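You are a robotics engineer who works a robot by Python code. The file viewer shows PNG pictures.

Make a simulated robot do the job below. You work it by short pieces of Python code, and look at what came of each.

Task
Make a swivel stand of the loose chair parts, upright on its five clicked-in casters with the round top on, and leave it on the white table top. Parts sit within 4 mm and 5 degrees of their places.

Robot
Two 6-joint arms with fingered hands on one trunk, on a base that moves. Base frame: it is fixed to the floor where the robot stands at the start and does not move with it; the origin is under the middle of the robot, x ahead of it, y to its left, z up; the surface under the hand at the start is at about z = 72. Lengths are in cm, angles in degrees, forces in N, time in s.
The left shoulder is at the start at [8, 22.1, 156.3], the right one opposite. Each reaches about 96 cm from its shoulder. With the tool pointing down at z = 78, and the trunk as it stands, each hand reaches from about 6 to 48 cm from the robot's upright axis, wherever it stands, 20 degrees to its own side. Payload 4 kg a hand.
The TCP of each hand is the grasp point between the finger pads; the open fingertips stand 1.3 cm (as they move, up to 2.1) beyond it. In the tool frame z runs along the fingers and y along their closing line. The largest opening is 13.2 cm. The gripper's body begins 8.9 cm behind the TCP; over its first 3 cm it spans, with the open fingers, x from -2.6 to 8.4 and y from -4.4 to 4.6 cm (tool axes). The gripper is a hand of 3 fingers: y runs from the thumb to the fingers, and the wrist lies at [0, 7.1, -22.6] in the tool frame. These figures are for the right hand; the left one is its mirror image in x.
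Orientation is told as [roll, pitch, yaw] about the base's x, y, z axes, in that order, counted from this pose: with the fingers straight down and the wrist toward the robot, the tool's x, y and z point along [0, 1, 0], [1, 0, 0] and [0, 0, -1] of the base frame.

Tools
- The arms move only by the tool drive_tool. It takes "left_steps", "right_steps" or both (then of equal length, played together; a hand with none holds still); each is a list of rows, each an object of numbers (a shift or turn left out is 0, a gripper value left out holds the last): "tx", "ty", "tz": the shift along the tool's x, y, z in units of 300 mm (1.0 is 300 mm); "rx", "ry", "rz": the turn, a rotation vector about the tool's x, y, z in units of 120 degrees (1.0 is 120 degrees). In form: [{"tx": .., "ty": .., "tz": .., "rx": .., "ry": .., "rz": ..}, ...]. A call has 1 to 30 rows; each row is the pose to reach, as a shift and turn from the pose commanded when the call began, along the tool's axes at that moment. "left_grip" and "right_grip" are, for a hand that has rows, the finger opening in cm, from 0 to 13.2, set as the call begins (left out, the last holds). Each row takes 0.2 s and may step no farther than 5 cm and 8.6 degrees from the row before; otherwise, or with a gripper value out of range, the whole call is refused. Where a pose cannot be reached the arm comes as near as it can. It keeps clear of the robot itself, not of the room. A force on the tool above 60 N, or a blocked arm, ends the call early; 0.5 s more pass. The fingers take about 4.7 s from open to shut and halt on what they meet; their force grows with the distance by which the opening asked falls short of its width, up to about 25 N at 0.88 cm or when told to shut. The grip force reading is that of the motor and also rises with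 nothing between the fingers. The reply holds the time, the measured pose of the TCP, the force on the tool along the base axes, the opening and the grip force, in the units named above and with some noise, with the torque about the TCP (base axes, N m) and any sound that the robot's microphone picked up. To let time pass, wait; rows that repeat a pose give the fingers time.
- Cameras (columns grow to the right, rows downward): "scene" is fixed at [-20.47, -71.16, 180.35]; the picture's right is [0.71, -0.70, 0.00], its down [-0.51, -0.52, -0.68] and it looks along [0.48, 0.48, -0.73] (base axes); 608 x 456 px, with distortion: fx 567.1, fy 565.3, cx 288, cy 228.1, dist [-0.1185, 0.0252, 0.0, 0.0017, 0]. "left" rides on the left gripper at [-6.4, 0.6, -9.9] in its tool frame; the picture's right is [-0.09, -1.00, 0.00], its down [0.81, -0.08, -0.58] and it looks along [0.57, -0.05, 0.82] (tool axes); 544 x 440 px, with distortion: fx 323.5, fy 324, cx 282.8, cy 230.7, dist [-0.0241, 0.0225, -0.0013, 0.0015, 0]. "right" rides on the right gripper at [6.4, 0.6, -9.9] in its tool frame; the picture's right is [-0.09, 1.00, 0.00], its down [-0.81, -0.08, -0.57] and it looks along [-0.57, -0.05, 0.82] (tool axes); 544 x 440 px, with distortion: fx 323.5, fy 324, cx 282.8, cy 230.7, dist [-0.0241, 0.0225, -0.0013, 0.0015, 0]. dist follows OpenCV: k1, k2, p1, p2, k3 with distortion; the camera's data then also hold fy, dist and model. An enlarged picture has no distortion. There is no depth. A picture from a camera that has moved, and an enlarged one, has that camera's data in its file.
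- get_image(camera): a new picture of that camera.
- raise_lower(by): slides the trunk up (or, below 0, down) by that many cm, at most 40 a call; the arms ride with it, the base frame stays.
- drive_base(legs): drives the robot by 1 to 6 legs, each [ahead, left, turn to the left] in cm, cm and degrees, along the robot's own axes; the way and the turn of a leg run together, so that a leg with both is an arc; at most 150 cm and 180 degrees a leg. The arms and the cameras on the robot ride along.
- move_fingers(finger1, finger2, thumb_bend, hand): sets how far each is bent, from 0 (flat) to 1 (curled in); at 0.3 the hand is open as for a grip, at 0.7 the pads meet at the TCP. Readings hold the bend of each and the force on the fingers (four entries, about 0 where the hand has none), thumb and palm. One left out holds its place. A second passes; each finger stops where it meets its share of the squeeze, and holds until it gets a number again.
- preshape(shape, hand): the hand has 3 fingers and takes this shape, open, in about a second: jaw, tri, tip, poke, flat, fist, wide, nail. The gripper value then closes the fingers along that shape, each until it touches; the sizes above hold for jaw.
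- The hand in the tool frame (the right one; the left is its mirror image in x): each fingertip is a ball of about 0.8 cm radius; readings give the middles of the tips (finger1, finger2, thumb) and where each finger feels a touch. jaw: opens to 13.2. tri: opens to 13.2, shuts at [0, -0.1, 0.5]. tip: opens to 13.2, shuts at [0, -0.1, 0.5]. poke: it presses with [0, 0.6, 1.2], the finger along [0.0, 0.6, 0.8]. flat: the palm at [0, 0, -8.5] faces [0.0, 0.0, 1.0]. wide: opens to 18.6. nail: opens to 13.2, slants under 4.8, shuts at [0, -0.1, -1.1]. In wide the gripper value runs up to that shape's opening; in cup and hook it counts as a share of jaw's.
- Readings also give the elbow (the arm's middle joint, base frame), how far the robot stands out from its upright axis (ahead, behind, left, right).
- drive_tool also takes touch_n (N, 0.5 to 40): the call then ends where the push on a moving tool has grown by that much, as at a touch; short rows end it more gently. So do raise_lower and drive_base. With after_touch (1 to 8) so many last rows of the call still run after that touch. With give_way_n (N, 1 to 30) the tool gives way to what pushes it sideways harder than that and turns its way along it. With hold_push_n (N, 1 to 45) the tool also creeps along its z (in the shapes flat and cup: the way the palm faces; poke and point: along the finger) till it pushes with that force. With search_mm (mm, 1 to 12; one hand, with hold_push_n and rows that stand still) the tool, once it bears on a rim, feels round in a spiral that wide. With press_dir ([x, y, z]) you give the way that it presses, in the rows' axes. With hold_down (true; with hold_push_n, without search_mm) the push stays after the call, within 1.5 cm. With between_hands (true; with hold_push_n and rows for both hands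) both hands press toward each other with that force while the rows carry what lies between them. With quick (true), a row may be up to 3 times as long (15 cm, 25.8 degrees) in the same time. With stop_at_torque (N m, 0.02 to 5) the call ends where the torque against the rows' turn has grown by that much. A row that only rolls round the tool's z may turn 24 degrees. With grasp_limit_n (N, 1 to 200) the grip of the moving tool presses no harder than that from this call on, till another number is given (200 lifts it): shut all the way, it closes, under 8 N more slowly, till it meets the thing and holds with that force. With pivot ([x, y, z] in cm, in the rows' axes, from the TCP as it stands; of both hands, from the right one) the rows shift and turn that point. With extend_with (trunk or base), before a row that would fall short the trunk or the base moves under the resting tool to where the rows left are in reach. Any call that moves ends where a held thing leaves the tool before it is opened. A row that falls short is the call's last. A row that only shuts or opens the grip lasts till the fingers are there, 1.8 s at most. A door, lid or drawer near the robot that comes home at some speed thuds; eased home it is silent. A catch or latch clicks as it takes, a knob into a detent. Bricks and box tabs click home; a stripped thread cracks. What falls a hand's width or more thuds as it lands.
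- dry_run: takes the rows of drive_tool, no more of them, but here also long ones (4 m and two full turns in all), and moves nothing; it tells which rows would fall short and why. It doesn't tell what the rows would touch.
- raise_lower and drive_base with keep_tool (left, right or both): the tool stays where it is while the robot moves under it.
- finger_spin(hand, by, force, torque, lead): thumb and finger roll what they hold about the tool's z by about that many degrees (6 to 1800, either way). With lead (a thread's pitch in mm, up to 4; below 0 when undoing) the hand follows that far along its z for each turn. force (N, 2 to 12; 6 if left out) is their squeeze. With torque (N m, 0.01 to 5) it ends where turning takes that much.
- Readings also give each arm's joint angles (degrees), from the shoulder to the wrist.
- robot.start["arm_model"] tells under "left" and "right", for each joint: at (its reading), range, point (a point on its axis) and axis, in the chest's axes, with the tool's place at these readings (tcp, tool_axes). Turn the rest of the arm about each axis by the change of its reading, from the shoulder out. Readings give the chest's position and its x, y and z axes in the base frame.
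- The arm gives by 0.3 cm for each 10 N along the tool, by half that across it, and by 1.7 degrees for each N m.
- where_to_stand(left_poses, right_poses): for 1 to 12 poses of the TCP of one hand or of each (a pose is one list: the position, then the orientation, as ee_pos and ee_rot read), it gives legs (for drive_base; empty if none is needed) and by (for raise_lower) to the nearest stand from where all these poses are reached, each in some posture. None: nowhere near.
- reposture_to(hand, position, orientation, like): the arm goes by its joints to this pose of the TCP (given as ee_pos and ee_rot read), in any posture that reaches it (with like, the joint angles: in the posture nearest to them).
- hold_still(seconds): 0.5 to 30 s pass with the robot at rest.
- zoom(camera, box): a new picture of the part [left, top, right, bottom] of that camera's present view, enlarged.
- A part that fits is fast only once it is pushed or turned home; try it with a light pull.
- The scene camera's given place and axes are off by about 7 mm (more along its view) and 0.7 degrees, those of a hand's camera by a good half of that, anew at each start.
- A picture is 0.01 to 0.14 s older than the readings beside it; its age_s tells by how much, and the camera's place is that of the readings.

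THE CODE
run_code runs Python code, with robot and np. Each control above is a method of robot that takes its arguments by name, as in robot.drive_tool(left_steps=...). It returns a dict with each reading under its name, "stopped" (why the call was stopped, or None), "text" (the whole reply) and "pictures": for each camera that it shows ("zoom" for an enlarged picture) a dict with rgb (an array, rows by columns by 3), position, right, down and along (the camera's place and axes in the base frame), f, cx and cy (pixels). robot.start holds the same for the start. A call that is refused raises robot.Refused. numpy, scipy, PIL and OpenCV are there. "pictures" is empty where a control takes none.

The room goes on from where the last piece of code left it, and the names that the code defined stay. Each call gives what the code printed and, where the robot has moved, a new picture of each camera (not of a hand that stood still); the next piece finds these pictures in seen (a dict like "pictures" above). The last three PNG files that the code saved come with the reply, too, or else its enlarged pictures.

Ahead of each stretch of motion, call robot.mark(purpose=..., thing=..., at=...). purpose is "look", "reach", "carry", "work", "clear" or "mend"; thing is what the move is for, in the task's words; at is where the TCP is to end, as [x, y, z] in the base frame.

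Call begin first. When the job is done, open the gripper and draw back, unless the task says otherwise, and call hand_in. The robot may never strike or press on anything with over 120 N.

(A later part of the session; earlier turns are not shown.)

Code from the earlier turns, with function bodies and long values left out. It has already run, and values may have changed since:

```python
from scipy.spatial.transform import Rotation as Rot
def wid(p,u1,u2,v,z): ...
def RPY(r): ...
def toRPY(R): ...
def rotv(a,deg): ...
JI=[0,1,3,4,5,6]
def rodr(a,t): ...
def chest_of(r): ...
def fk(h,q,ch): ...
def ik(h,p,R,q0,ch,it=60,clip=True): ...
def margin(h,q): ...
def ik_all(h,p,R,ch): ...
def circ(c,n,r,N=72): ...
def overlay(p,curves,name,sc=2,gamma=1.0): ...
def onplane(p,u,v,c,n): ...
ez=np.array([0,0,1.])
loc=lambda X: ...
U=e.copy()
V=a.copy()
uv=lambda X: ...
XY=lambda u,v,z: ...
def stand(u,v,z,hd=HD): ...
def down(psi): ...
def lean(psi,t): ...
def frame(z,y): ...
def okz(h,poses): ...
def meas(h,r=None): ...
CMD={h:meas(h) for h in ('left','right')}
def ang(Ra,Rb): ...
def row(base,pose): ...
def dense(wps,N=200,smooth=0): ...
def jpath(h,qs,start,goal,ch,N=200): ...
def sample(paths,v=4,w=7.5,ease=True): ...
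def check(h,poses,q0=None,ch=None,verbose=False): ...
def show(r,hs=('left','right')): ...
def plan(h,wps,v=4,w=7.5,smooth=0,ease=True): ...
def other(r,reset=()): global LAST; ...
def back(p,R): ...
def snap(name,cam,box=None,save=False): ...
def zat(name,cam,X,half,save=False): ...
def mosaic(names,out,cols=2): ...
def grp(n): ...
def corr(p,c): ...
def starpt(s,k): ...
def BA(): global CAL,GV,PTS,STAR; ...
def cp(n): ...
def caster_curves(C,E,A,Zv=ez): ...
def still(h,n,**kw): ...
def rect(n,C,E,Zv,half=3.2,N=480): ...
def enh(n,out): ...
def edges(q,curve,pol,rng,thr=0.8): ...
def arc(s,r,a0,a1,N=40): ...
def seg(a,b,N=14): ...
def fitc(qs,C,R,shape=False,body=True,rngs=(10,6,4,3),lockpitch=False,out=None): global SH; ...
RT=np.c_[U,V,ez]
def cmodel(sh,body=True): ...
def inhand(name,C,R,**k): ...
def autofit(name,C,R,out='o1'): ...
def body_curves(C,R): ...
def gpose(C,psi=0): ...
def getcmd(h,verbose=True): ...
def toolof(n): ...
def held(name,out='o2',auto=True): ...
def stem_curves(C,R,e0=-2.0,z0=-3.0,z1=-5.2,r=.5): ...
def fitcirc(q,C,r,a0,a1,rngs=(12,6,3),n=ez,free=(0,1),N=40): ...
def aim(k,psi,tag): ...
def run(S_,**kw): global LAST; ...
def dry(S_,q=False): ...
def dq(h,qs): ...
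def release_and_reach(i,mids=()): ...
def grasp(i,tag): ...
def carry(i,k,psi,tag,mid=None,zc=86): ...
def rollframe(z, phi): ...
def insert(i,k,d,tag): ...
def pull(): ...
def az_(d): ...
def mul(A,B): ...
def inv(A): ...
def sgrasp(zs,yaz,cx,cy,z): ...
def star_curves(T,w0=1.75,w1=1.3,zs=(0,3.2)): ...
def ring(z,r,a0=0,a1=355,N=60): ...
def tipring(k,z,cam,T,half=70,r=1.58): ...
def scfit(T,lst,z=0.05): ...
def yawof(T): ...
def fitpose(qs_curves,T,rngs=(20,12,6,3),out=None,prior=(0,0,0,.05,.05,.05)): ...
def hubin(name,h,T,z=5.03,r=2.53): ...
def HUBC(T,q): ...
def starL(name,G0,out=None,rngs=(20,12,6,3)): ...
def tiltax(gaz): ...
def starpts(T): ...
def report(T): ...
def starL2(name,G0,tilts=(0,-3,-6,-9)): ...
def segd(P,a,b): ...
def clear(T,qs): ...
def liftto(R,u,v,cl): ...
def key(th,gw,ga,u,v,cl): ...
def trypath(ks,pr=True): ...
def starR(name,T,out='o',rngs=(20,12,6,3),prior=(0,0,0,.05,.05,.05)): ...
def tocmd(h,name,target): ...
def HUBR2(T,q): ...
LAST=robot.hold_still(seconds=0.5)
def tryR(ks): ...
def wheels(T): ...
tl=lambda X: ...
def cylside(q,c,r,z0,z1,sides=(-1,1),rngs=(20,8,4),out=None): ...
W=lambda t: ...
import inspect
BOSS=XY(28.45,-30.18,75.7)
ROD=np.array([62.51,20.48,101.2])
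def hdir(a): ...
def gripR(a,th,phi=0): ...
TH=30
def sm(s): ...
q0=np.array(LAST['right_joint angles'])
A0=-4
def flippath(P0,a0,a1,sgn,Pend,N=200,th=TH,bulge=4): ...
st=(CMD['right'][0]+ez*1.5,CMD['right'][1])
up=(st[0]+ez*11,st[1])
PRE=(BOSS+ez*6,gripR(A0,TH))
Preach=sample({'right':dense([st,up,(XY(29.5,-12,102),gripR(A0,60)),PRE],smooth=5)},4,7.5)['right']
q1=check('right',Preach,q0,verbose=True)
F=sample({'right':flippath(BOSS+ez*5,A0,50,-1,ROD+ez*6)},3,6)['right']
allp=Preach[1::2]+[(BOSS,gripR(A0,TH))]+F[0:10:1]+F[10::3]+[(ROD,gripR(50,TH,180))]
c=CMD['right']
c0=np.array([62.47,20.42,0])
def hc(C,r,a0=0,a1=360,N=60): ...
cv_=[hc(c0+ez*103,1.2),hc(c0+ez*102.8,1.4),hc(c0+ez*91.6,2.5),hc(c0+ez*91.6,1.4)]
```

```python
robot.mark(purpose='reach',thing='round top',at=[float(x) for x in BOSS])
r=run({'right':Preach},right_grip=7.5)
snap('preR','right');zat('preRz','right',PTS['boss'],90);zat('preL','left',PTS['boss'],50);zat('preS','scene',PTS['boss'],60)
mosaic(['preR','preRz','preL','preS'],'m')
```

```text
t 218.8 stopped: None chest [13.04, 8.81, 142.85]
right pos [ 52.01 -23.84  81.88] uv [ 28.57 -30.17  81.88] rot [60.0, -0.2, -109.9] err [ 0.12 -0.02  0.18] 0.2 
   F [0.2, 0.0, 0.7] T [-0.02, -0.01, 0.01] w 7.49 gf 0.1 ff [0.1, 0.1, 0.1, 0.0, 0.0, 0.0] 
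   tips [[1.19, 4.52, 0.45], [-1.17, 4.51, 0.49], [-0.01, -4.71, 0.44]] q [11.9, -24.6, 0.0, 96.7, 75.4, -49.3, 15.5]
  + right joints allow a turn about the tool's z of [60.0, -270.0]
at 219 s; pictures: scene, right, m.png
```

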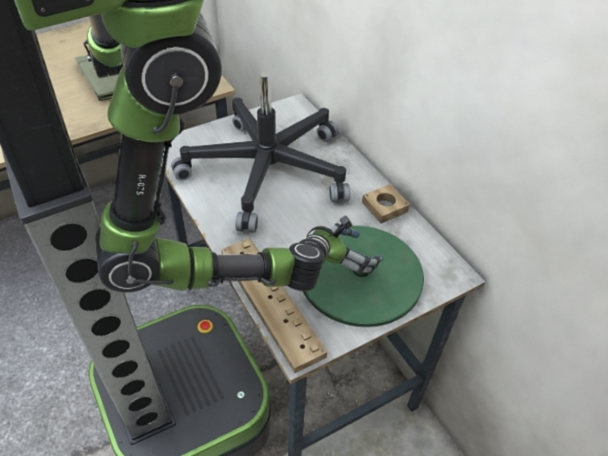

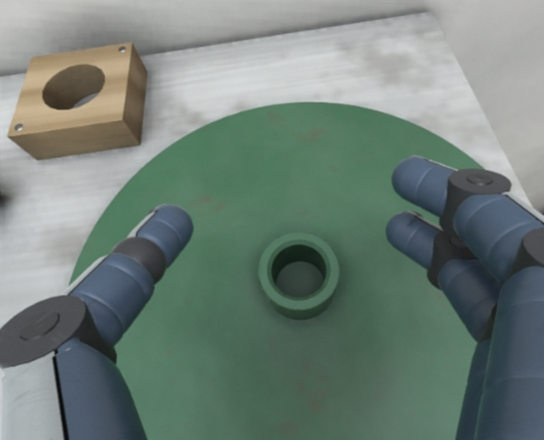

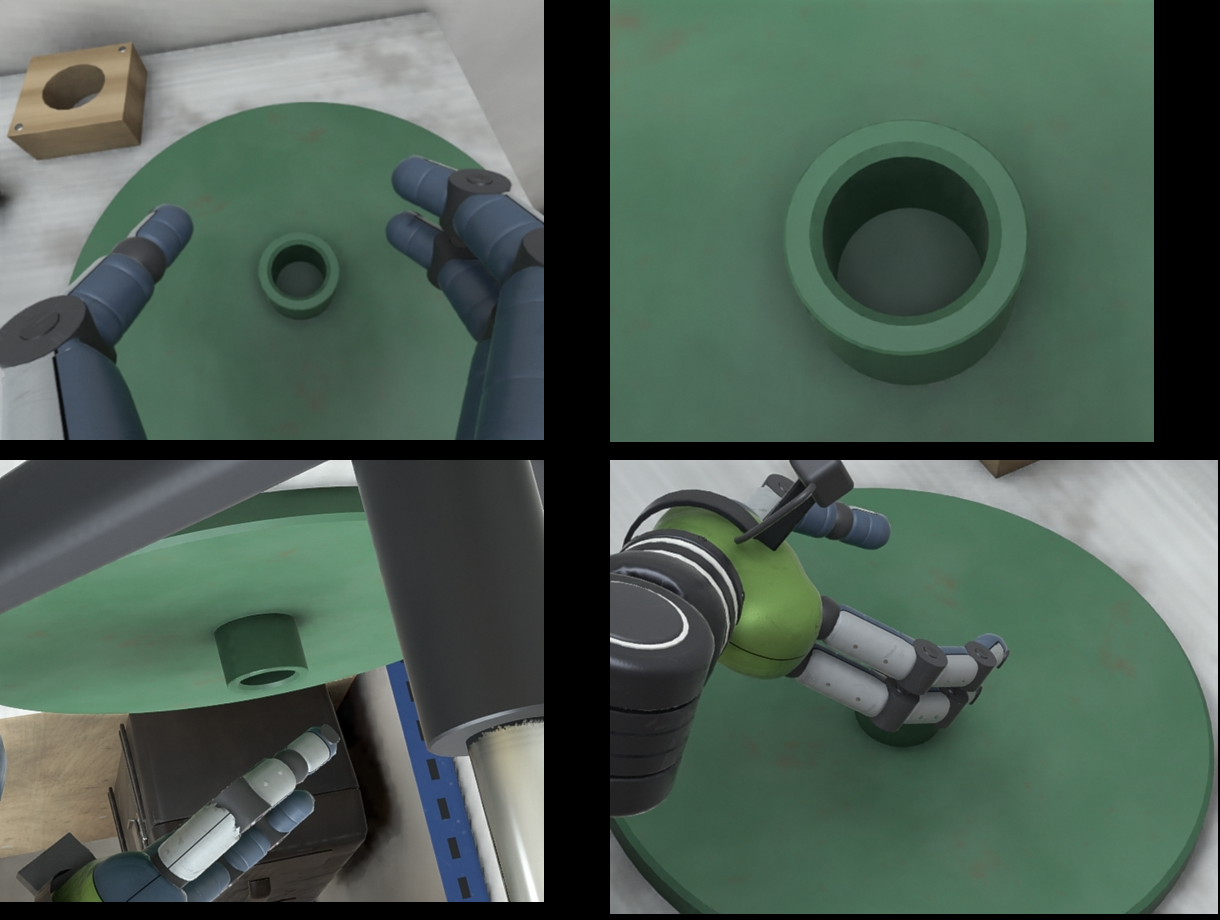

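```python
qz=cp('preRz');B=PTS['boss'].copy()
Cb=fitcirc(qz,B-ez*0.22,1.44,0,355,rngs=(14,6,3))
Co=fitcirc(qz,np.r_[Cb[:2],B[2]-0.05],2.08,0,355,rngs=(5,3))
Cf=fitcirc(qz,np.r_[Cb[:2],73.7],2.1,130,230,rngs=(8,3))
c0=np.r_[Cb[:2],0]
cv_=[hc(c0+ez*76.33,1.44),hc(c0+ez*76.55,1.66),hc(c0+ez*76.5,2.1),hc(c0+ez*73.7,2.1),hc(c0+ez*73.7,1.44),hc(c0+ez*73.7,14.7),hc(c0+ez*73.4,15),hc(c0+ez*72.3,15)]
overlay(qz,cv_,'o1')
Tt=toolof('preRz');tips=[(Tt[0]+Tt[1]@np.array(t))[None] for t in LAST['right_fingertips']]
overlay(cp('preL'),cv_+tips,'o2');overlay(cp('preR'),cv_+tips,'o3')
```

```text
circle [ 28.34 -30.32  76.33] shift [-0.11 -0.14  0.  ] med 0.45 n 40
circle [ 28.32 -30.32  76.5 ] shift [-0.03  0.    0.  ] med 0.27 n 40
circle [ 28.32 -30.31  73.7 ] shift [-0.02  0.01  0.  ] med 0.17 n 40
at 219 s; pictures: o1.png, o2.png, o3.png
```

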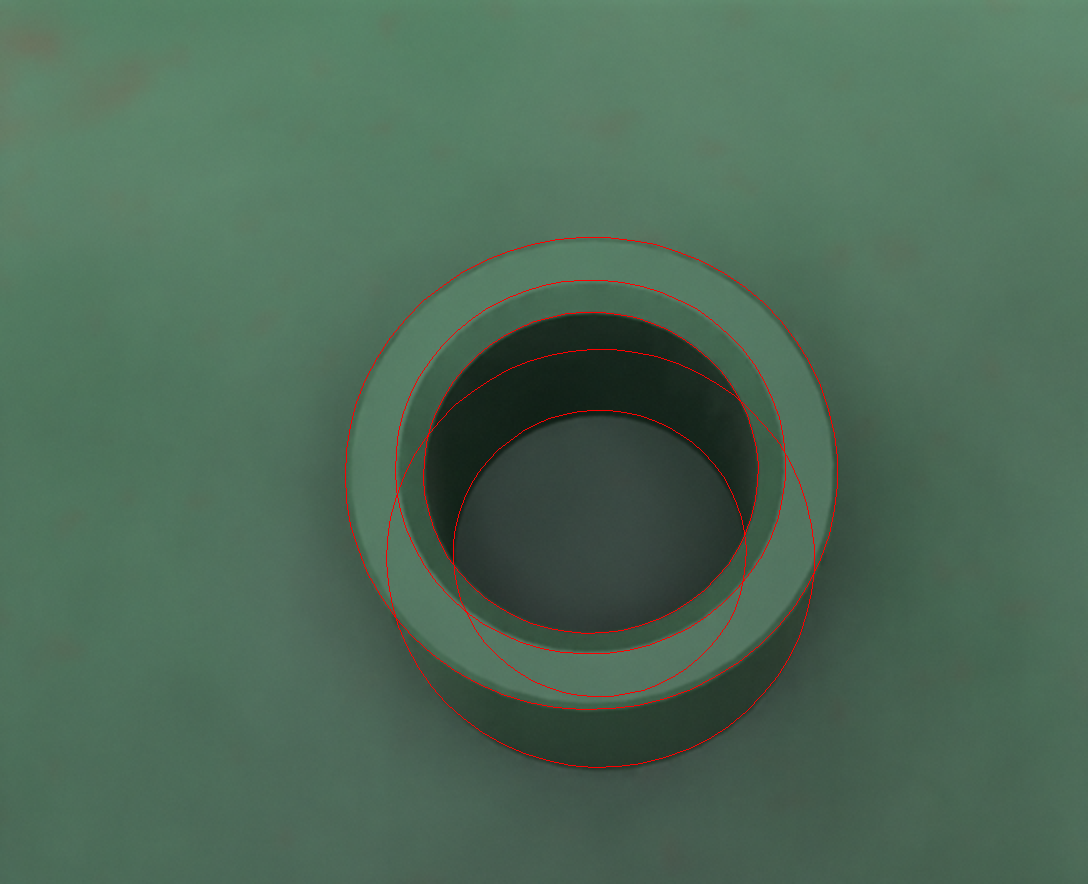

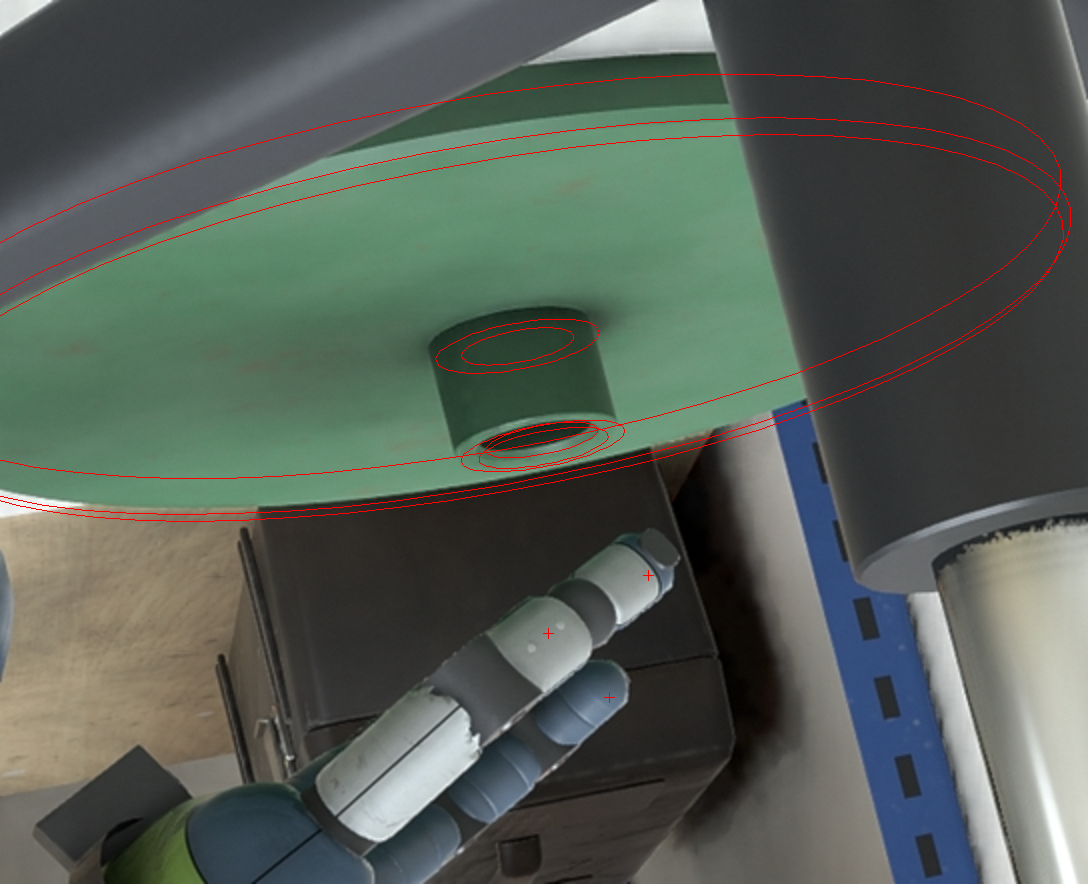

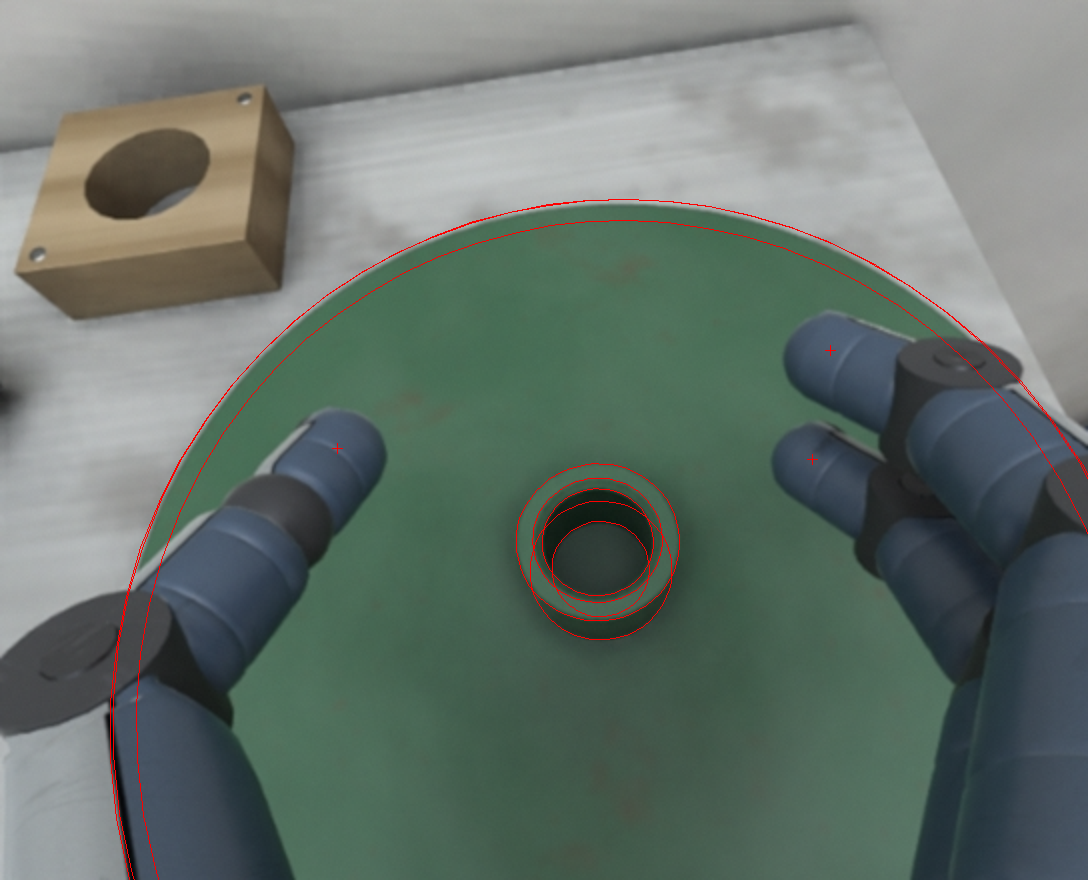

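```python
Rg=gripR(A0,TH);GP=np.array([0,-0.08,0.42])
tgt=tocmd('right','preRz',(np.r_[Cb[:2],75.52]-Rg@GP,Rg))
print(uv(tgt[0]))
r=run(plan('right',[(tgt[0]+ez*0.9,tgt[1])],v=2.5),right_grip=5.6)
if not r['stopped']:
    r=run(plan('right',[tgt],v=0.35,ease=False),touch_n=2)
snap('gR','right');zat('gRz','right',PTS['boss'],130);zat('gL','left',PTS['boss'],45);zat('gS','scene',PTS['boss'],50)
mosaic(['gR','gRz','gL','gS'],'m')
```

```text
[ 27.92 -30.35  75.63]
t 220.1 stopped: None chest [13.04, 8.82, 142.85]
right pos [ 51.54 -23.9   76.66] uv [ 28.13 -30.35  76.66] rot [60.0, -0.1, -109.9] err [ 0.2  -0.06  0.13] 0.25 
   F [0.1, -0.5, -0.6] T [0.0, 0.02, 0.0] w 5.47 gf 0.0 ff [0.0, 0.0, 0.1, 0.0, 0.1, 0.1] 
   tips [[1.22, 3.52, 0.49], [-1.21, 3.53, 0.47], [-0.01, -3.63, 0.35]] q [12.9, -21.3, 0.0, 84.5, 82.7, -48.5, 3.8]
  + right joints allow a turn about the tool's z of [60.0, -270.0]
t 221.1 stopped: None chest [13.04, 8.81, 142.85]
right pos [ 51.57 -23.94  75.75] uv [ 28.17 -30.38  75.75] rot [60.1, -0.2, -110.0] err [ 0.23 -0.1   0.12] 0.27 
   F [-0.6, 0.0, 0.9] T [-0.08, 0.02, 0.03] w 5.6 gf 0.0 ff [0.1, 1.0, 0.0, 0.1, 0.0, 0.0] 
   tips [[1.22, 3.52, 0.49], [-1.21, 3.53, 0.47], [0.04, -3.79, 0.39]] q [13.0, -20.5, 0.0, 82.4, 84.0, -48.4, 1.9]
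  + right_touch [None, [-1.59, 3.59, 1.34], None]
  + right joints allow a turn about the tool's z of [60.0, -270.0]
at 221 s; pictures: scene, right, m.png
```

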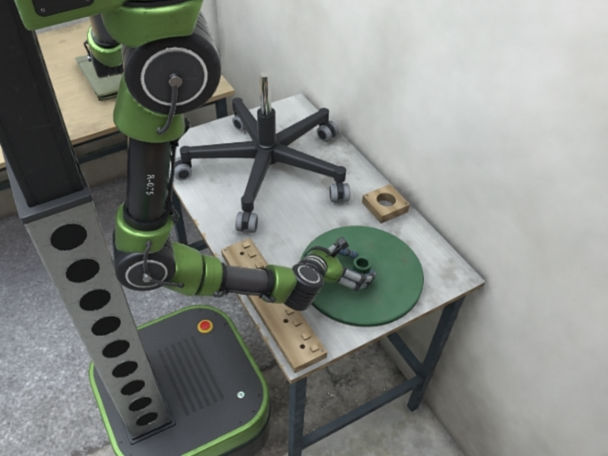

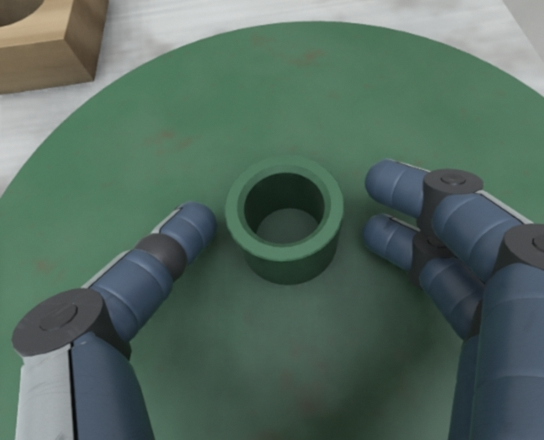

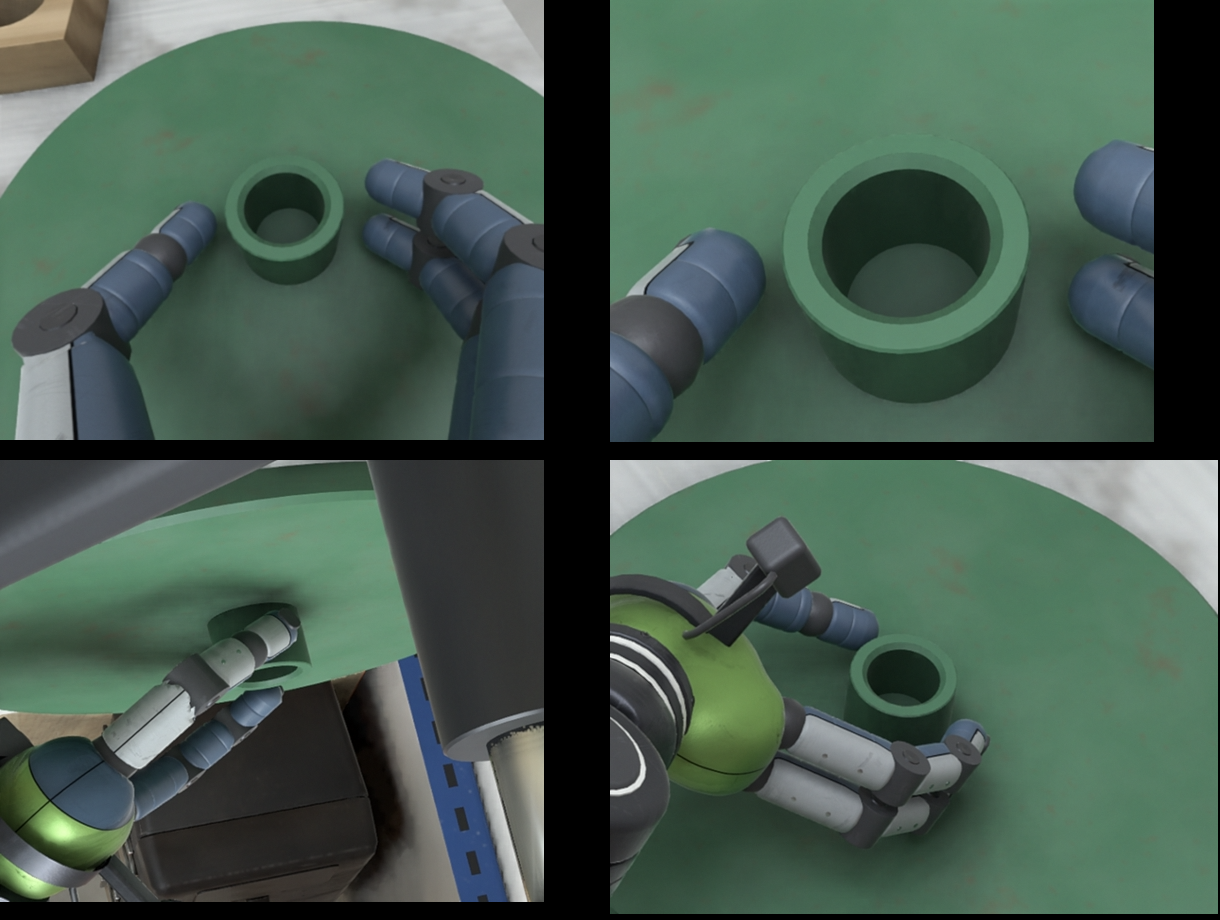

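```python
qz=cp('gRz')
def bosscurves(a0=130,a1=230): return [ring(-0.22,1.44),ring(0,1.66),ring(-0.05,2.1,60,300),ring(-2.95,2.1,a0,a1,30)]
TB=fitpose([(qz,bosscurves())],(np.r_[Cb[:2],76.6],RT.copy()),rngs=(8,5,3),out='fb',prior=(0,0,0,30,30,30))
Tt=toolof('gRz');print('boss top',uv(TB[0]),'in tool',Tt[1].T@(TB[0]-Tt[0]))
for t in LAST['right_fingertips']:
    w=Tt[0]+Tt[1]@np.array(t)-TB[0];print('along %.2f side %.2f up %.2f'%(w@hdir(A0),w@Rg[:,1],w[2]))
```

```text
fit med 0.55 n 216
boss top [ 28.27 -30.28  76.62] in tool [ 0.82 -0.16 -0.13]
along 0.75 side 3.68 up 0.04
along -0.49 side 3.70 up -2.06
along 0.05 side -3.63 up -0.94
at 221 s; pictures: fb0.png
```

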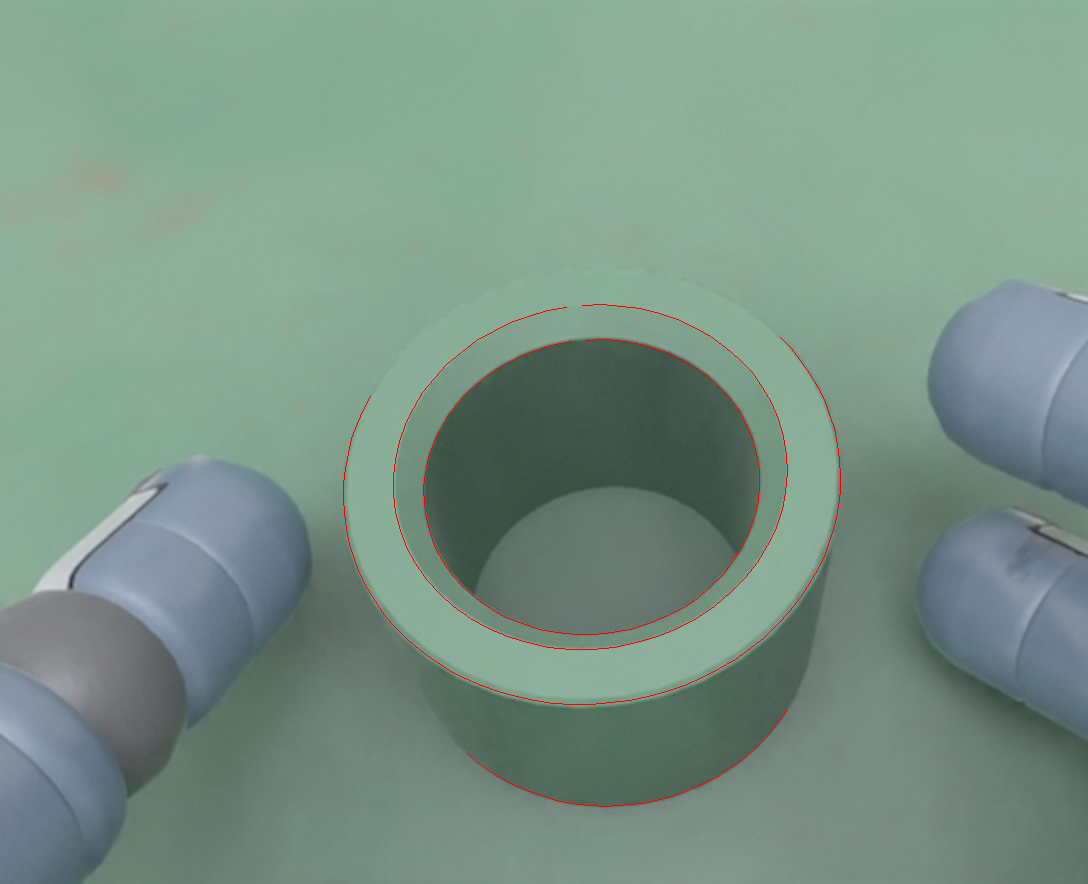

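```python
r=run({'right':[CMD['right']]*6},right_grip=0,grasp_limit_n=200)
snap('cR','right');zat('cRz','right',PTS['boss'],130);zat('cL','left',PTS['boss'],45);zat('cS','scene',PTS['boss'],50)
mosaic(['cR','cRz','cL','cS'],'m')
```

```text
t 224.1 stopped: None chest [13.05, 8.82, 142.85]
right pos [ 51.6  -23.96  75.74] uv [ 28.21 -30.4   75.74] rot [60.0, -0.3, -110.0] err [ 0.26 -0.12  0.11] 0.39 
   F [2.2, -1.1, 2.4] T [-0.09, 0.05, -0.13] w 3.64 gf 24.9 ff [11.3, 14.7, 0.1, 0.1, 24.4, 0.1] 
   tips [[1.15, 2.31, 0.46], [-1.21, 2.3, 0.52], [-0.03, -2.88, 0.25]] q [12.7, -20.5, 0.0, 82.4, 83.9, -47.9, 2.0]
  + left_mean force [-0.09, 0.12, 0.16]
  + right_mean force [0.66, -0.43, 2.35]
  + right_touch [[1.07, 1.78, 0.35], [-1.21, 1.92, 0.8], [0.02, -2.31, 0.32]]
  + right joints allow a turn about the tool's z of [60.0, -270.0]
at 224 s; pictures: scene, right, m.png
```

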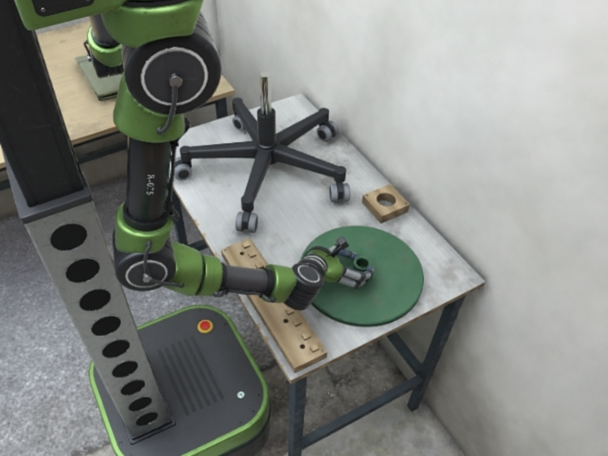

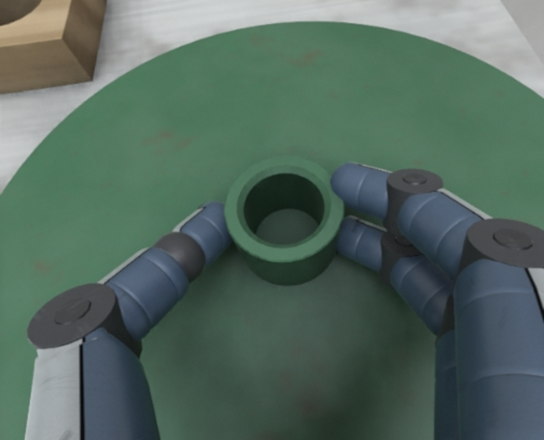

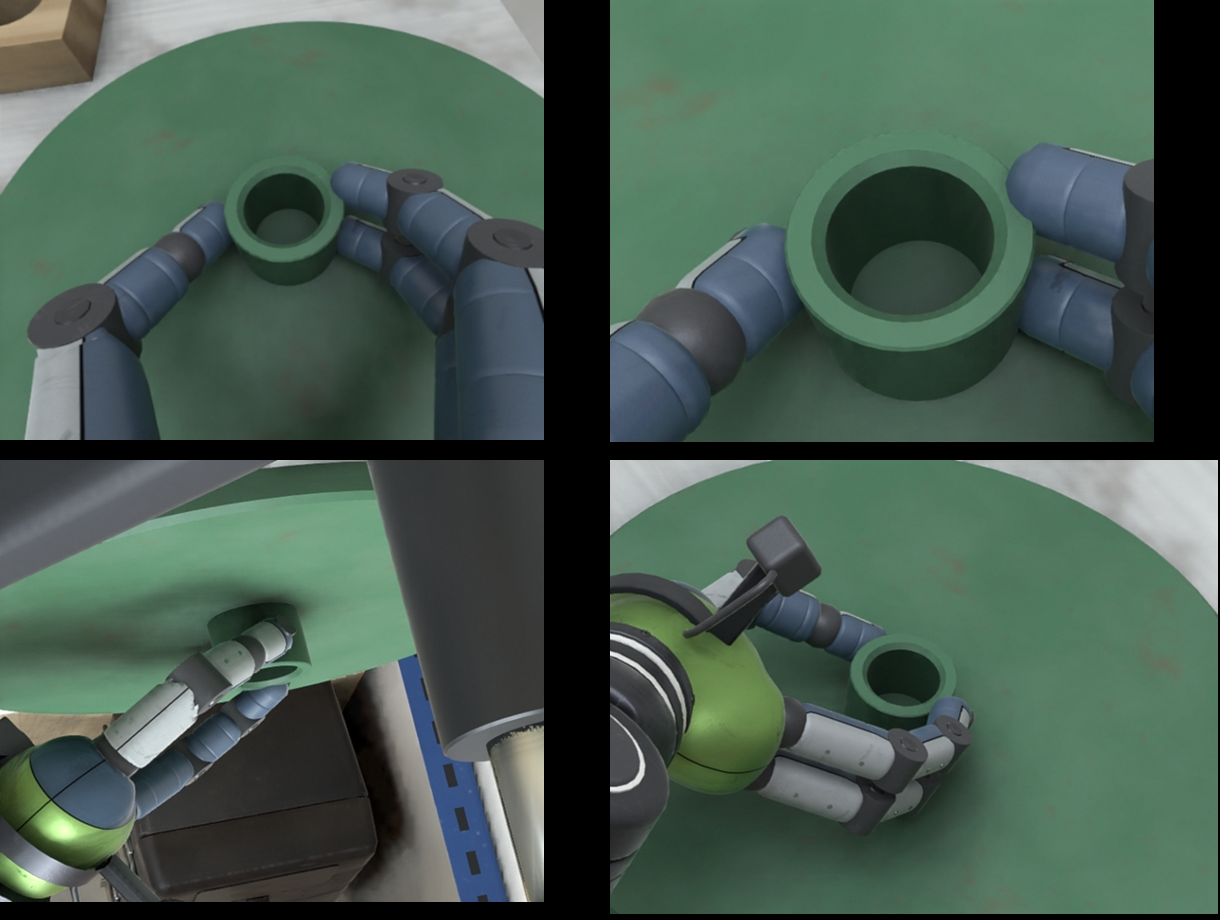

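```python
robot.mark(purpose='carry',thing='round top',at=[62.5,20.3,101.0])
c=CMD['right']
r=run({'right':[(c[0]+ez*d,c[1]) for d in (0.4,1.1,2.2,3.5,4.5,5,5)]})
snap('lR','right');zat('lRz','right',PTS['boss']+ez*5,130);zat('lL','left',PTS['boss']+ez*4,80);zat('lS','scene',PTS['boss']+ez*3,80)
mosaic(['lR','lRz','lL','lS'],'m')
print(r.get('right_mean force'))
```

```text
t 225.8 stopped: None chest [13.03, 8.78, 142.81]
right pos [ 51.22 -24.    80.49] uv [ 27.85 -30.54  80.49] rot [60.0, -0.1, -110.0] err [-0.12 -0.16 -0.14] 0.22 
   F [0.7, -0.3, -10.8] T [-0.01, 0.06, 0.01] w 3.63 gf 24.8 ff [11.0, 11.8, 0.1, 0.0, 22.6, 0.0] 
   tips [[1.15, 2.31, 0.46], [-1.21, 2.3, 0.52], [0.05, -2.83, 0.36]] q [13.4, -24.7, 0.0, 94.4, 77.1, -50.1, 12.1]
  + right_touch [[1.11, 1.78, 0.44], [-1.07, 1.74, 0.6], [-0.12, -2.29, 0.23]]
  + right joints allow a turn about the tool's z of [60.0, -270.0]
None
at 226 s; pictures: scene, right, m.png
```

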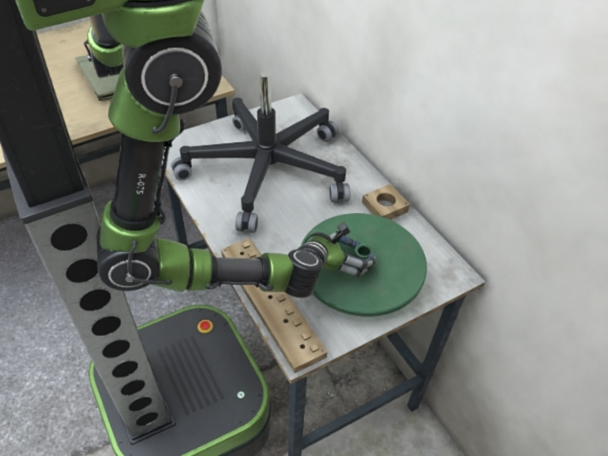

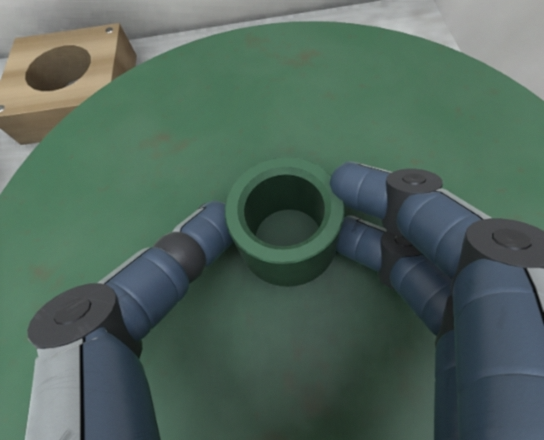

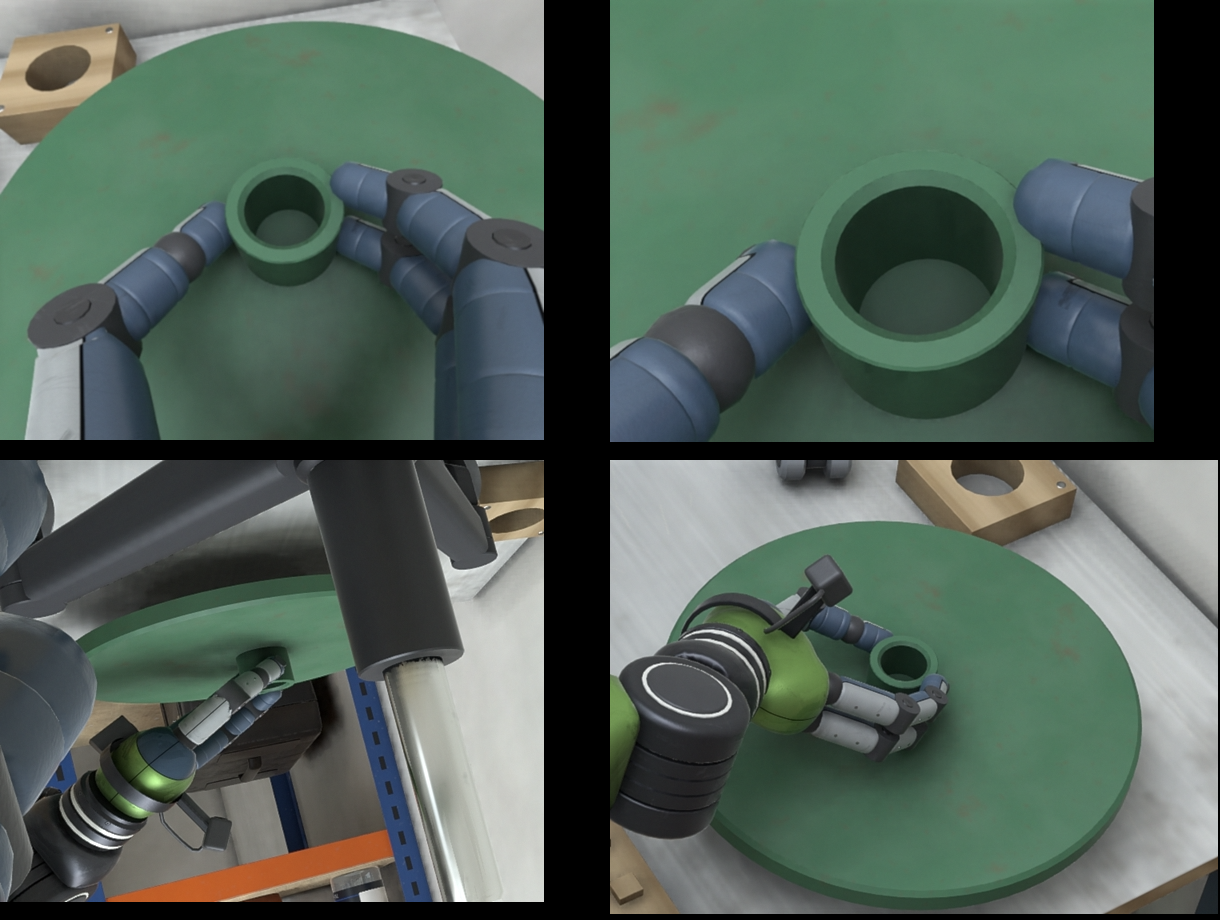

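```python
ch=chest_of(LAST)
def flip2(T0_,a0,a1,Pend,N=200,th=TH,bulge=3,ea=1.0,lead=0.0):
    out=[];P0=T0_[0];dR=Rot.from_matrix(T0_[1]@gripR(a0,th).T).as_rotvec()
    for s in np.linspace(0,1,N):
        f=(1-lead)*sm(s)**1.3+lead*s
        p=P0+(Pend-P0)*f+U*bulge*np.sin(np.pi*min(1,s/0.9)**0.7);p[2]=P0[2]+(Pend[2]-P0[2])*(1-(1-min(1,s/0.8))**2)
        ph=np.clip(s/0.85,0,1);ph=0.6*ph+0.4*sm(ph)
        out.append((p,Rot.from_rotvec(dR*(1-s)).as_matrix()@gripR(a0+(a1-a0)*(0.5*s+0.5*sm(s))**ea,th,180*ph)))
    return out
nT=gripR(0,TH).T@ez   # boss direction in the tool frame
cT=GP-nT*2.8
def discpts(T,r=15): return circ(T[0]+T[1]@cT,T[1]@nT,r,48)
rodc=XY(26.5,15.1,0)
legs=[XY(*c_,80) for c_ in [(38.4,-3.9),(12,-2),(5.7,23.7),(28.1,37.6),(48.4,20.6)]]
def pseg(P,a,b):
    t=np.clip((P-a)@(b-a)/((b-a)@(b-a)),0,1);return np.linalg.norm(P-a-np.outer(t,b-a),axis=1).min()
def clear(F,q,verbose=False):
    q=np.array(q,float);o=[]
    for T in F:
        q,_=ik('right',T[0],T[1],q,ch);pts=fk('right',q,ch)[2]
        D=np.vstack([discpts(T,r_) for r_ in (15,12,9,6,3)])
        o.append([D[:,2].min()-72,54.7-max(uv(x)[0] for x in D[:48]),pseg(D,rodc+ez*80,rodc+ez*103),min(pseg(D,rodc+ez*80,l) for l in legs),pseg(D,pts[2],pts[4]),min(pseg(pts[4][None],rodc+ez*80,l) for l in legs)])
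        if verbose:print(uv(T[0]).round(0),q[JI].round(0),np.round(o[-1],0))
    print('   min table,wall,rod,legs,forearm,wrist-leg',np.min(o,0).round(1))
for a1 in (105,112,118):
  for ea in (0.8,1.0):
    for lead in (0.2,0.6):
        F=sample({'right':flip2(CMD['right'],A0,a1,rodc+ez*106.5,ea=ea,lead=lead)},3,6)['right']
        print(a1,ea,lead,end=' ');q2=check('right',F+[(rodc+ez*101,F[-1][1])]);clear(F,LAST['right_joint angles'])
```

```text
105 0.8 0.2 right rows 39 margin 6 err 0.00 maxstep 18 end q [-37.  17.   0.  46. 152. -54. 138.]
   min table,wall,rod,legs,forearm,wrist-leg [ 6.   9.6  2.1 10.  11.7 19.3]
105 0.8 0.6 right rows 39 margin 8 err 0.00 maxstep 18 end q [-37.  17.   0.  46. 152. -54. 138.]
   min table,wall,rod,legs,forearm,wrist-leg [ 6.   9.6  1.8  8.8 12.2 19.4]
105 1.0 0.2 right rows 39 margin 1 err 0.00 maxstep 18 end q [-37.  17.   0.  46. 152. -54. 138.]
   min table,wall,rod,legs,forearm,wrist-leg [ 6.1  9.3  1.2 10.  13.1 19. ]
105 1.0 0.6 right rows 39 margin 2 err 0.00 maxstep 18 end q [-37.  17.   0.  46. 152. -54. 138.]
   min table,wall,rod,legs,forearm,wrist-leg [ 6.1  9.4  1.2  8.8 13.5 19.4]
112 0.8 0.2 right rows 40 margin 10 err 0.00 maxstep 21 end q [-35.  22.   0.  38. 144. -61. 144.]
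   min table,wall,rod,legs,forearm,wrist-leg [ 5.9  9.6  2.4 10.  11.  18.4]
112 0.8 0.6 right rows 40 margin 13 err 0.00 maxstep 21 end q [-35.  22.   0.  38. 144. -61. 144.]
   min table,wall,rod,legs,forearm,wrist-leg [ 5.9  9.7  2.4  8.7 11.5 18.4]
112 1.0 0.2 right rows 40 margin 8 err 0.00 maxstep 21 end q [-35.  22.   0.  38. 144. -61. 144.]
   min table,wall,rod,legs,forearm,wrist-leg [ 6.1  9.4  1.9 10.  12.5 18.4]
112 1.0 0.6 right rows 40 margin 8 err 0.00 maxstep 21 end q [-35.  22.   0.  38. 144. -61. 144.]
   min table,wall,rod,legs,forearm,wrist-leg [ 6.1  9.4  1.9  8.8 12.9 18.4]
118 0.8 0.2 right rows 40 margin 9 err 0.01 maxstep 26 end q [-34.  29.   0.  27. 140. -68. 146.]
   min table,wall,rod,legs,forearm,wrist-leg [ 5.9  9.6  3.1 10.  10.4 17.4]
118 0.8 0.6 right rows 40 margin 12 err 0.01 maxstep 26 end q [-34.  29.   0.  27. 140. -68. 146.]
   min table,wall,rod,legs,forearm,wrist-leg [ 5.9  9.7  3.   8.7 10.8 17.4]
118 1.0 0.2 right rows 40 margin 12 err 0.01 maxstep 26 end q [-34.  29.   0.  27. 140. -68. 146.]
   min table,wall,rod,legs,forearm,wrist-leg [ 6.1  9.4  2.2 10.1 12.1 17.4]
118 1.0 0.6 right rows 40 margin 12 err 0.01 maxstep 26 end q [-34.  29.   0.  27. 140. -68. 146.]
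   min table,wall,rod,legs,forearm,wrist-leg [ 6.1  9.5  2.1  8.8 12.4 17.4]
at 226 s; pictures: none, as the robot has not moved
```

```python
def flip3(T0_,a0,a1,Pend,N=200,th=TH,bulge=3):
    out=[];P0=T0_[0];dR=Rot.from_matrix(T0_[1]@gripR(a0,th).T).as_rotvec()
    for s in np.linspace(0,1,N):
        p=P0+(Pend-P0)*s**1.15+U*bulge*np.sin(np.pi*s**0.7);p[2]=P0[2]+(Pend[2]-P0[2])*(1-(1-s)**2)
        out.append((p,Rot.from_rotvec(dR*(1-s)).as_matrix()@gripR(a0+(a1-a0)*s,th,180*s)))
    return out
for a1 in (96,102,108):
  for bl in (3,5):
    FP=flip3(CMD['right'],A0,a1,XY(29,-5,106.5),bulge=bl)
    F=sample({'right':FP},3,6)['right']
    print(a1,bl,end=' ');q2=check('right',F);clear(F,LAST['right_joint angles'],verbose=(a1==102 and bl==3))
FP=flip3(CMD['right'],A0,102,XY(29,-5,106.5),bulge=3)
F=sample({'right':FP},3,6)['right']
print([round(ang(CMD['right'][1],x[1])) for x in F[-6:]]);dry({'right':F[:-2]})
```

```text
96 3 right rows 36 margin 7 err 0.00 maxstep 7 end q [-11.  -2.   0.  82. 130. -52. 165.]
   min table,wall,rod,legs,forearm,wrist-leg [ 5.7  9.4  8.2 10.7 10.8 29.8]
96 5 right rows 36 margin 7 err 0.00 maxstep 7 end q [-11.  -2.   0.  82. 130. -52. 165.]
   min table,wall,rod,legs,forearm,wrist-leg [ 5.7  7.7  8.2 10.2 10.8 29.7]
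102 3 right rows 37 margin 2 err 0.00 maxstep 7 end q [-10.   1.   0.  78. 126. -58. 170.]
[ 28. -30.  81.] [ 14. -24.  94.  78. -53.  13.] [ 6. 11. 30. 13. 16. 37.]
[ 29. -30.  82.] [ 17. -22.  95.  79. -59.  15.] [ 6. 11. 30. 12. 16. 38.]
[ 29. -29.  84.] [ 20. -21.  95.  81. -67.  17.] [ 6. 10. 29. 12. 16. 40.]
[ 30. -29.  85.] [ 22. -19.  94.  83. -73.  20.] [ 6. 10. 29. 12. 16. 41.]
[ 30. -28.  86.] [ 23. -17.  94.  85. -79.  23.] [ 6. 10. 28. 13. 16. 42.]
[ 30. -28.  88.] [ 24. -15.  93.  88. -84.  27.] [ 6.  9. 28. 14. 16. 43.]
[ 30. -27.  89.] [ 25. -13.  92.  91. -88.  30.] [ 7.  9. 28. 16. 16. 44.]
[ 31. -26.  90.] [ 25. -12.  90.  94. -92.  34.] [ 7. 10. 28. 17. 16. 45.]
[ 31. -26.  91.] [ 24. -10.  88.  97. -95.  39.] [ 7. 10. 27. 17. 16. 45.]
[ 31. -25.  92.] [ 24.  -8.  86. 101. -97.  43.] [ 7. 10. 27. 17. 15. 46.]
[ 31. -24.  93.] [ 23.  -6.  84. 104. -99.  47.] [ 8. 10. 27. 17. 15. 46.]
[ 31. -24.  94.] [  22.   -4.   82.  108. -101.   51.] [ 8. 11. 27. 16. 14. 46.]
[ 31. -23.  95.] [  21.   -2.   80.  111. -102.   56.] [ 9. 11. 27. 15. 14. 46.]
[ 31. -22.  96.] [  20.   -1.   78.  115. -103.   60.] [ 9. 12. 27. 14. 13. 45.]
[ 31. -21.  97.] [  19.    1.   76.  118. -103.   64.] [10. 13. 27. 13. 13. 45.]
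[ 31. -21.  98.] [  17.    2.   74.  121. -103.   69.] [11. 14. 26. 12. 12. 44.]
[ 31. -20.  99.] [  16.    3.   72.  124. -103.   73.] [12. 14. 26. 11. 12. 43.]
[ 31. -19. 100.] [  14.    4.   71.  127. -103.   78.] [13. 15. 25. 11. 11. 42.]
[ 31. -19. 100.] [  13.    5.   69.  130. -102.   82.] [14. 16. 23. 11. 11. 40.]
[ 31. -18. 101.] [  11.    5.   68.  132. -101.   86.] [15. 17. 22. 12. 11. 39.]
[ 31. -17. 102.] [ 10.   6.  67. 135. -99.  91.] [16. 17. 20. 13. 10. 38.]
[ 31. -16. 102.] [  8.   6.  66. 137. -97.  95.] [17. 17. 18. 14. 10. 37.]
[ 31. -16. 103.] [  6.   6.  66. 139. -95. 100.] [18. 17. 17. 15. 10. 36.]
[ 31. -15. 103.] [  5.   6.  65. 140. -93. 104.] [20. 17. 16. 17. 10. 35.]
[ 31. -14. 104.] [  3.   6.  65. 142. -91. 108.] [21. 17. 14. 17. 10. 34.]
[ 31. -13. 104.] [  2.   6.  66. 143. -88. 113.] [22. 16. 13. 18. 10. 33.]
[ 30. -12. 105.] [  0.   6.  66. 143. -85. 117.] [24. 16. 12. 18. 11. 32.]
[ 30. -12. 105.] [ -1.   5.  67. 143. -82. 122.] [25. 15. 11. 19. 11. 32.]
[ 30. -11. 105.] [ -3.   5.  68. 143. -79. 127.] [27. 14. 11. 20. 11. 31.]
[ 30. -10. 106.] [ -4.   4.  69. 142. -76. 132.] [28. 13. 10. 21. 12. 30.]
[ 30.  -9. 106.] [ -5.   3.  71. 141. -72. 137.] [30. 13. 10. 23. 12. 30.]
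[ 30.  -8. 106.] [ -6.   3.  72. 139. -69. 143.] [32. 12. 10. 24. 13. 30.]
[ 29.  -8. 106.] [ -7.   2.  73. 137. -66. 149.] [33. 12. 10. 25. 13. 29.]
[ 29.  -7. 106.] [ -8.   2.  75. 134. -63. 155.] [34. 11.  9. 27. 14. 29.]
[ 29.  -6. 106.] [ -9.   1.  76. 131. -61. 162.] [36. 11.  9. 28. 15. 29.]
[ 29.  -5. 106.] [-10.   1.  78. 127. -59. 167.] [37. 11.  8. 29. 15. 29.]
[ 29.  -5. 106.] [-10.   1.  78. 126. -58. 170.] [38. 11.  8. 30. 15. 29.]
   min table,wall,rod,legs,forearm,wrist-leg [ 5.7  9.4  8.2 10.6 10.1 29.2]
102 5 right rows 37 margin 2 err 0.00 maxstep 7 end q [-10.   1.   0.  78. 126. -58. 170.]
   min table,wall,rod,legs,forearm,wrist-leg [ 5.7  7.8  8.2 10.3 10.1 29.1]
108 3 right rows 37 margin 0 err 0.79 maxstep 8 end q [ -9.   4.   0.  74. 122. -64. 172.]
   min table,wall,rod,legs,forearm,wrist-leg [ 5.7  9.5  8.2 10.5  9.4 28.5]
108 5 right rows 37 margin 0 err 0.79 maxstep 7 end q [ -9.   4.   0.  74. 122. -64. 172.]
   min table,wall,rod,legs,forearm,wrist-leg [ 5.7  7.9  8.2 10.2  9.3 28.5]
[165, 169, 173, 176, 179, 180]
every row is in reach
at 226 s; pictures: scene
```

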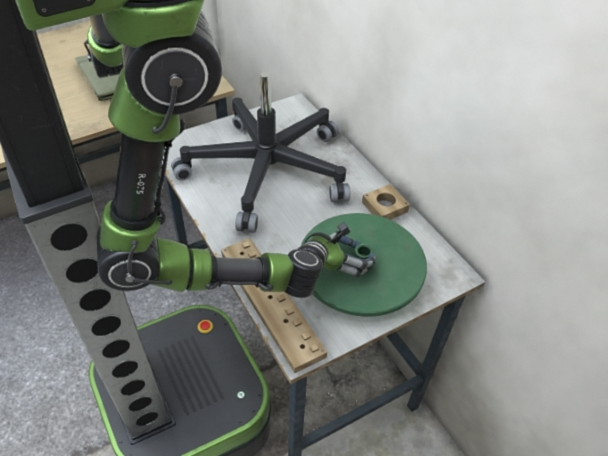

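```python
FP=flip3(CMD['right'],A0,91,XY(28.5,-3,106.5),bulge=3)
F=sample({'right':FP},3,6)['right']
q2=check('right',F);clear(F,LAST['right_joint angles'])
G=sample({'right':dense([F[-1],(rodc+ez*106.5,gripR(110,TH,180)),(rodc+ez*101,gripR(110,TH,180))])},2,6)['right']
q3=check('right',G,q2,verbose=True);clear(G,q2)
dry({'right':F[:-2]})
```

```text
right rows 36 margin 15 err 0.00 maxstep 7 end q [-16.  -5.   0.  84. 137. -45. 157.]
   min table,wall,rod,legs,forearm,wrist-leg [ 5.7  9.4  7.1 10.2 11.7 27.5]
[ 28.4  -2.2 106.5] wr [ 22. -22.  95.] el [-10. -31. 105.] [-17.  -4.  84. 138. -45. 156.] 0.0
[ 28.2  -0.7 106.5] wr [ 22. -21.  95.] el [ -9. -31. 105.] [-19.  -3.  83. 138. -45. 156.] 0.0
[ 28.    1.2 106.5] wr [ 23. -19.  95.] el [ -8. -31. 105.] [-21.  -2.  81. 138. -45. 155.] 0.0
[ 27.8   3.1 106.5] wr [ 23. -17.  95.] el [ -7. -30. 105.] [-24.   0.  79. 139. -45. 155.] 0.0
[ 27.6   5.  106.5] wr [ 24. -15.  95.] el [ -6. -29. 106.] [-26.   2.  77. 139. -45. 155.] 0.0
[ 27.4   6.9 106.5] wr [ 24. -14.  95.] el [ -5. -29. 106.] [-28.   4.  74. 139. -45. 154.] 0.0
[ 27.2   8.8 106.5] wr [ 25. -12.  95.] el [ -4. -28. 106.] [-30.   6.  72. 140. -45. 154.] 0.0
[ 27.   10.7 106.5] wr [ 25. -10.  95.] el [ -3. -27. 106.] [-32.   9.  69. 140. -46. 154.] 0.0
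[ 26.8  12.6 106.5] wr [26. -8. 95.] el [ -1. -26. 107.] [-33.  11.  66. 140. -47. 153.] 0.0
[ 26.6  14.5 106.5] wr [26. -6. 95.] el [ -0. -25. 107.] [-35.  14.  62. 140. -48. 153.] 0.0
[ 26.5  15.1 105.2] wr [27. -6. 94.] el [  1. -24. 108.] [-36.  16.  57. 142. -50. 150.] 0.0
[ 26.5  15.1 103.3] wr [27. -6. 92.] el [  2. -23. 108.] [-36.  18.  51. 144. -54. 147.] 0.0
[ 26.5  15.1 101.8] wr [27. -6. 90.] el [  3. -22. 109.] [-36.  20.  45. 146. -57. 144.] 0.0
[ 26.5  15.1 101. ] wr [27. -6. 90.] el [  3. -22. 109.] [-36.  21.  41. 146. -59. 142.] 0.0
right rows 14 margin 16 err 0.01 maxstep 6 end q [-36.  21.   0.  41. 146. -59. 142.]
   min table,wall,rod,legs,forearm,wrist-leg [32.  11.2  2.8 24.  14.3 14.7]
every row is in reach
at 226 s; pictures: scene
```

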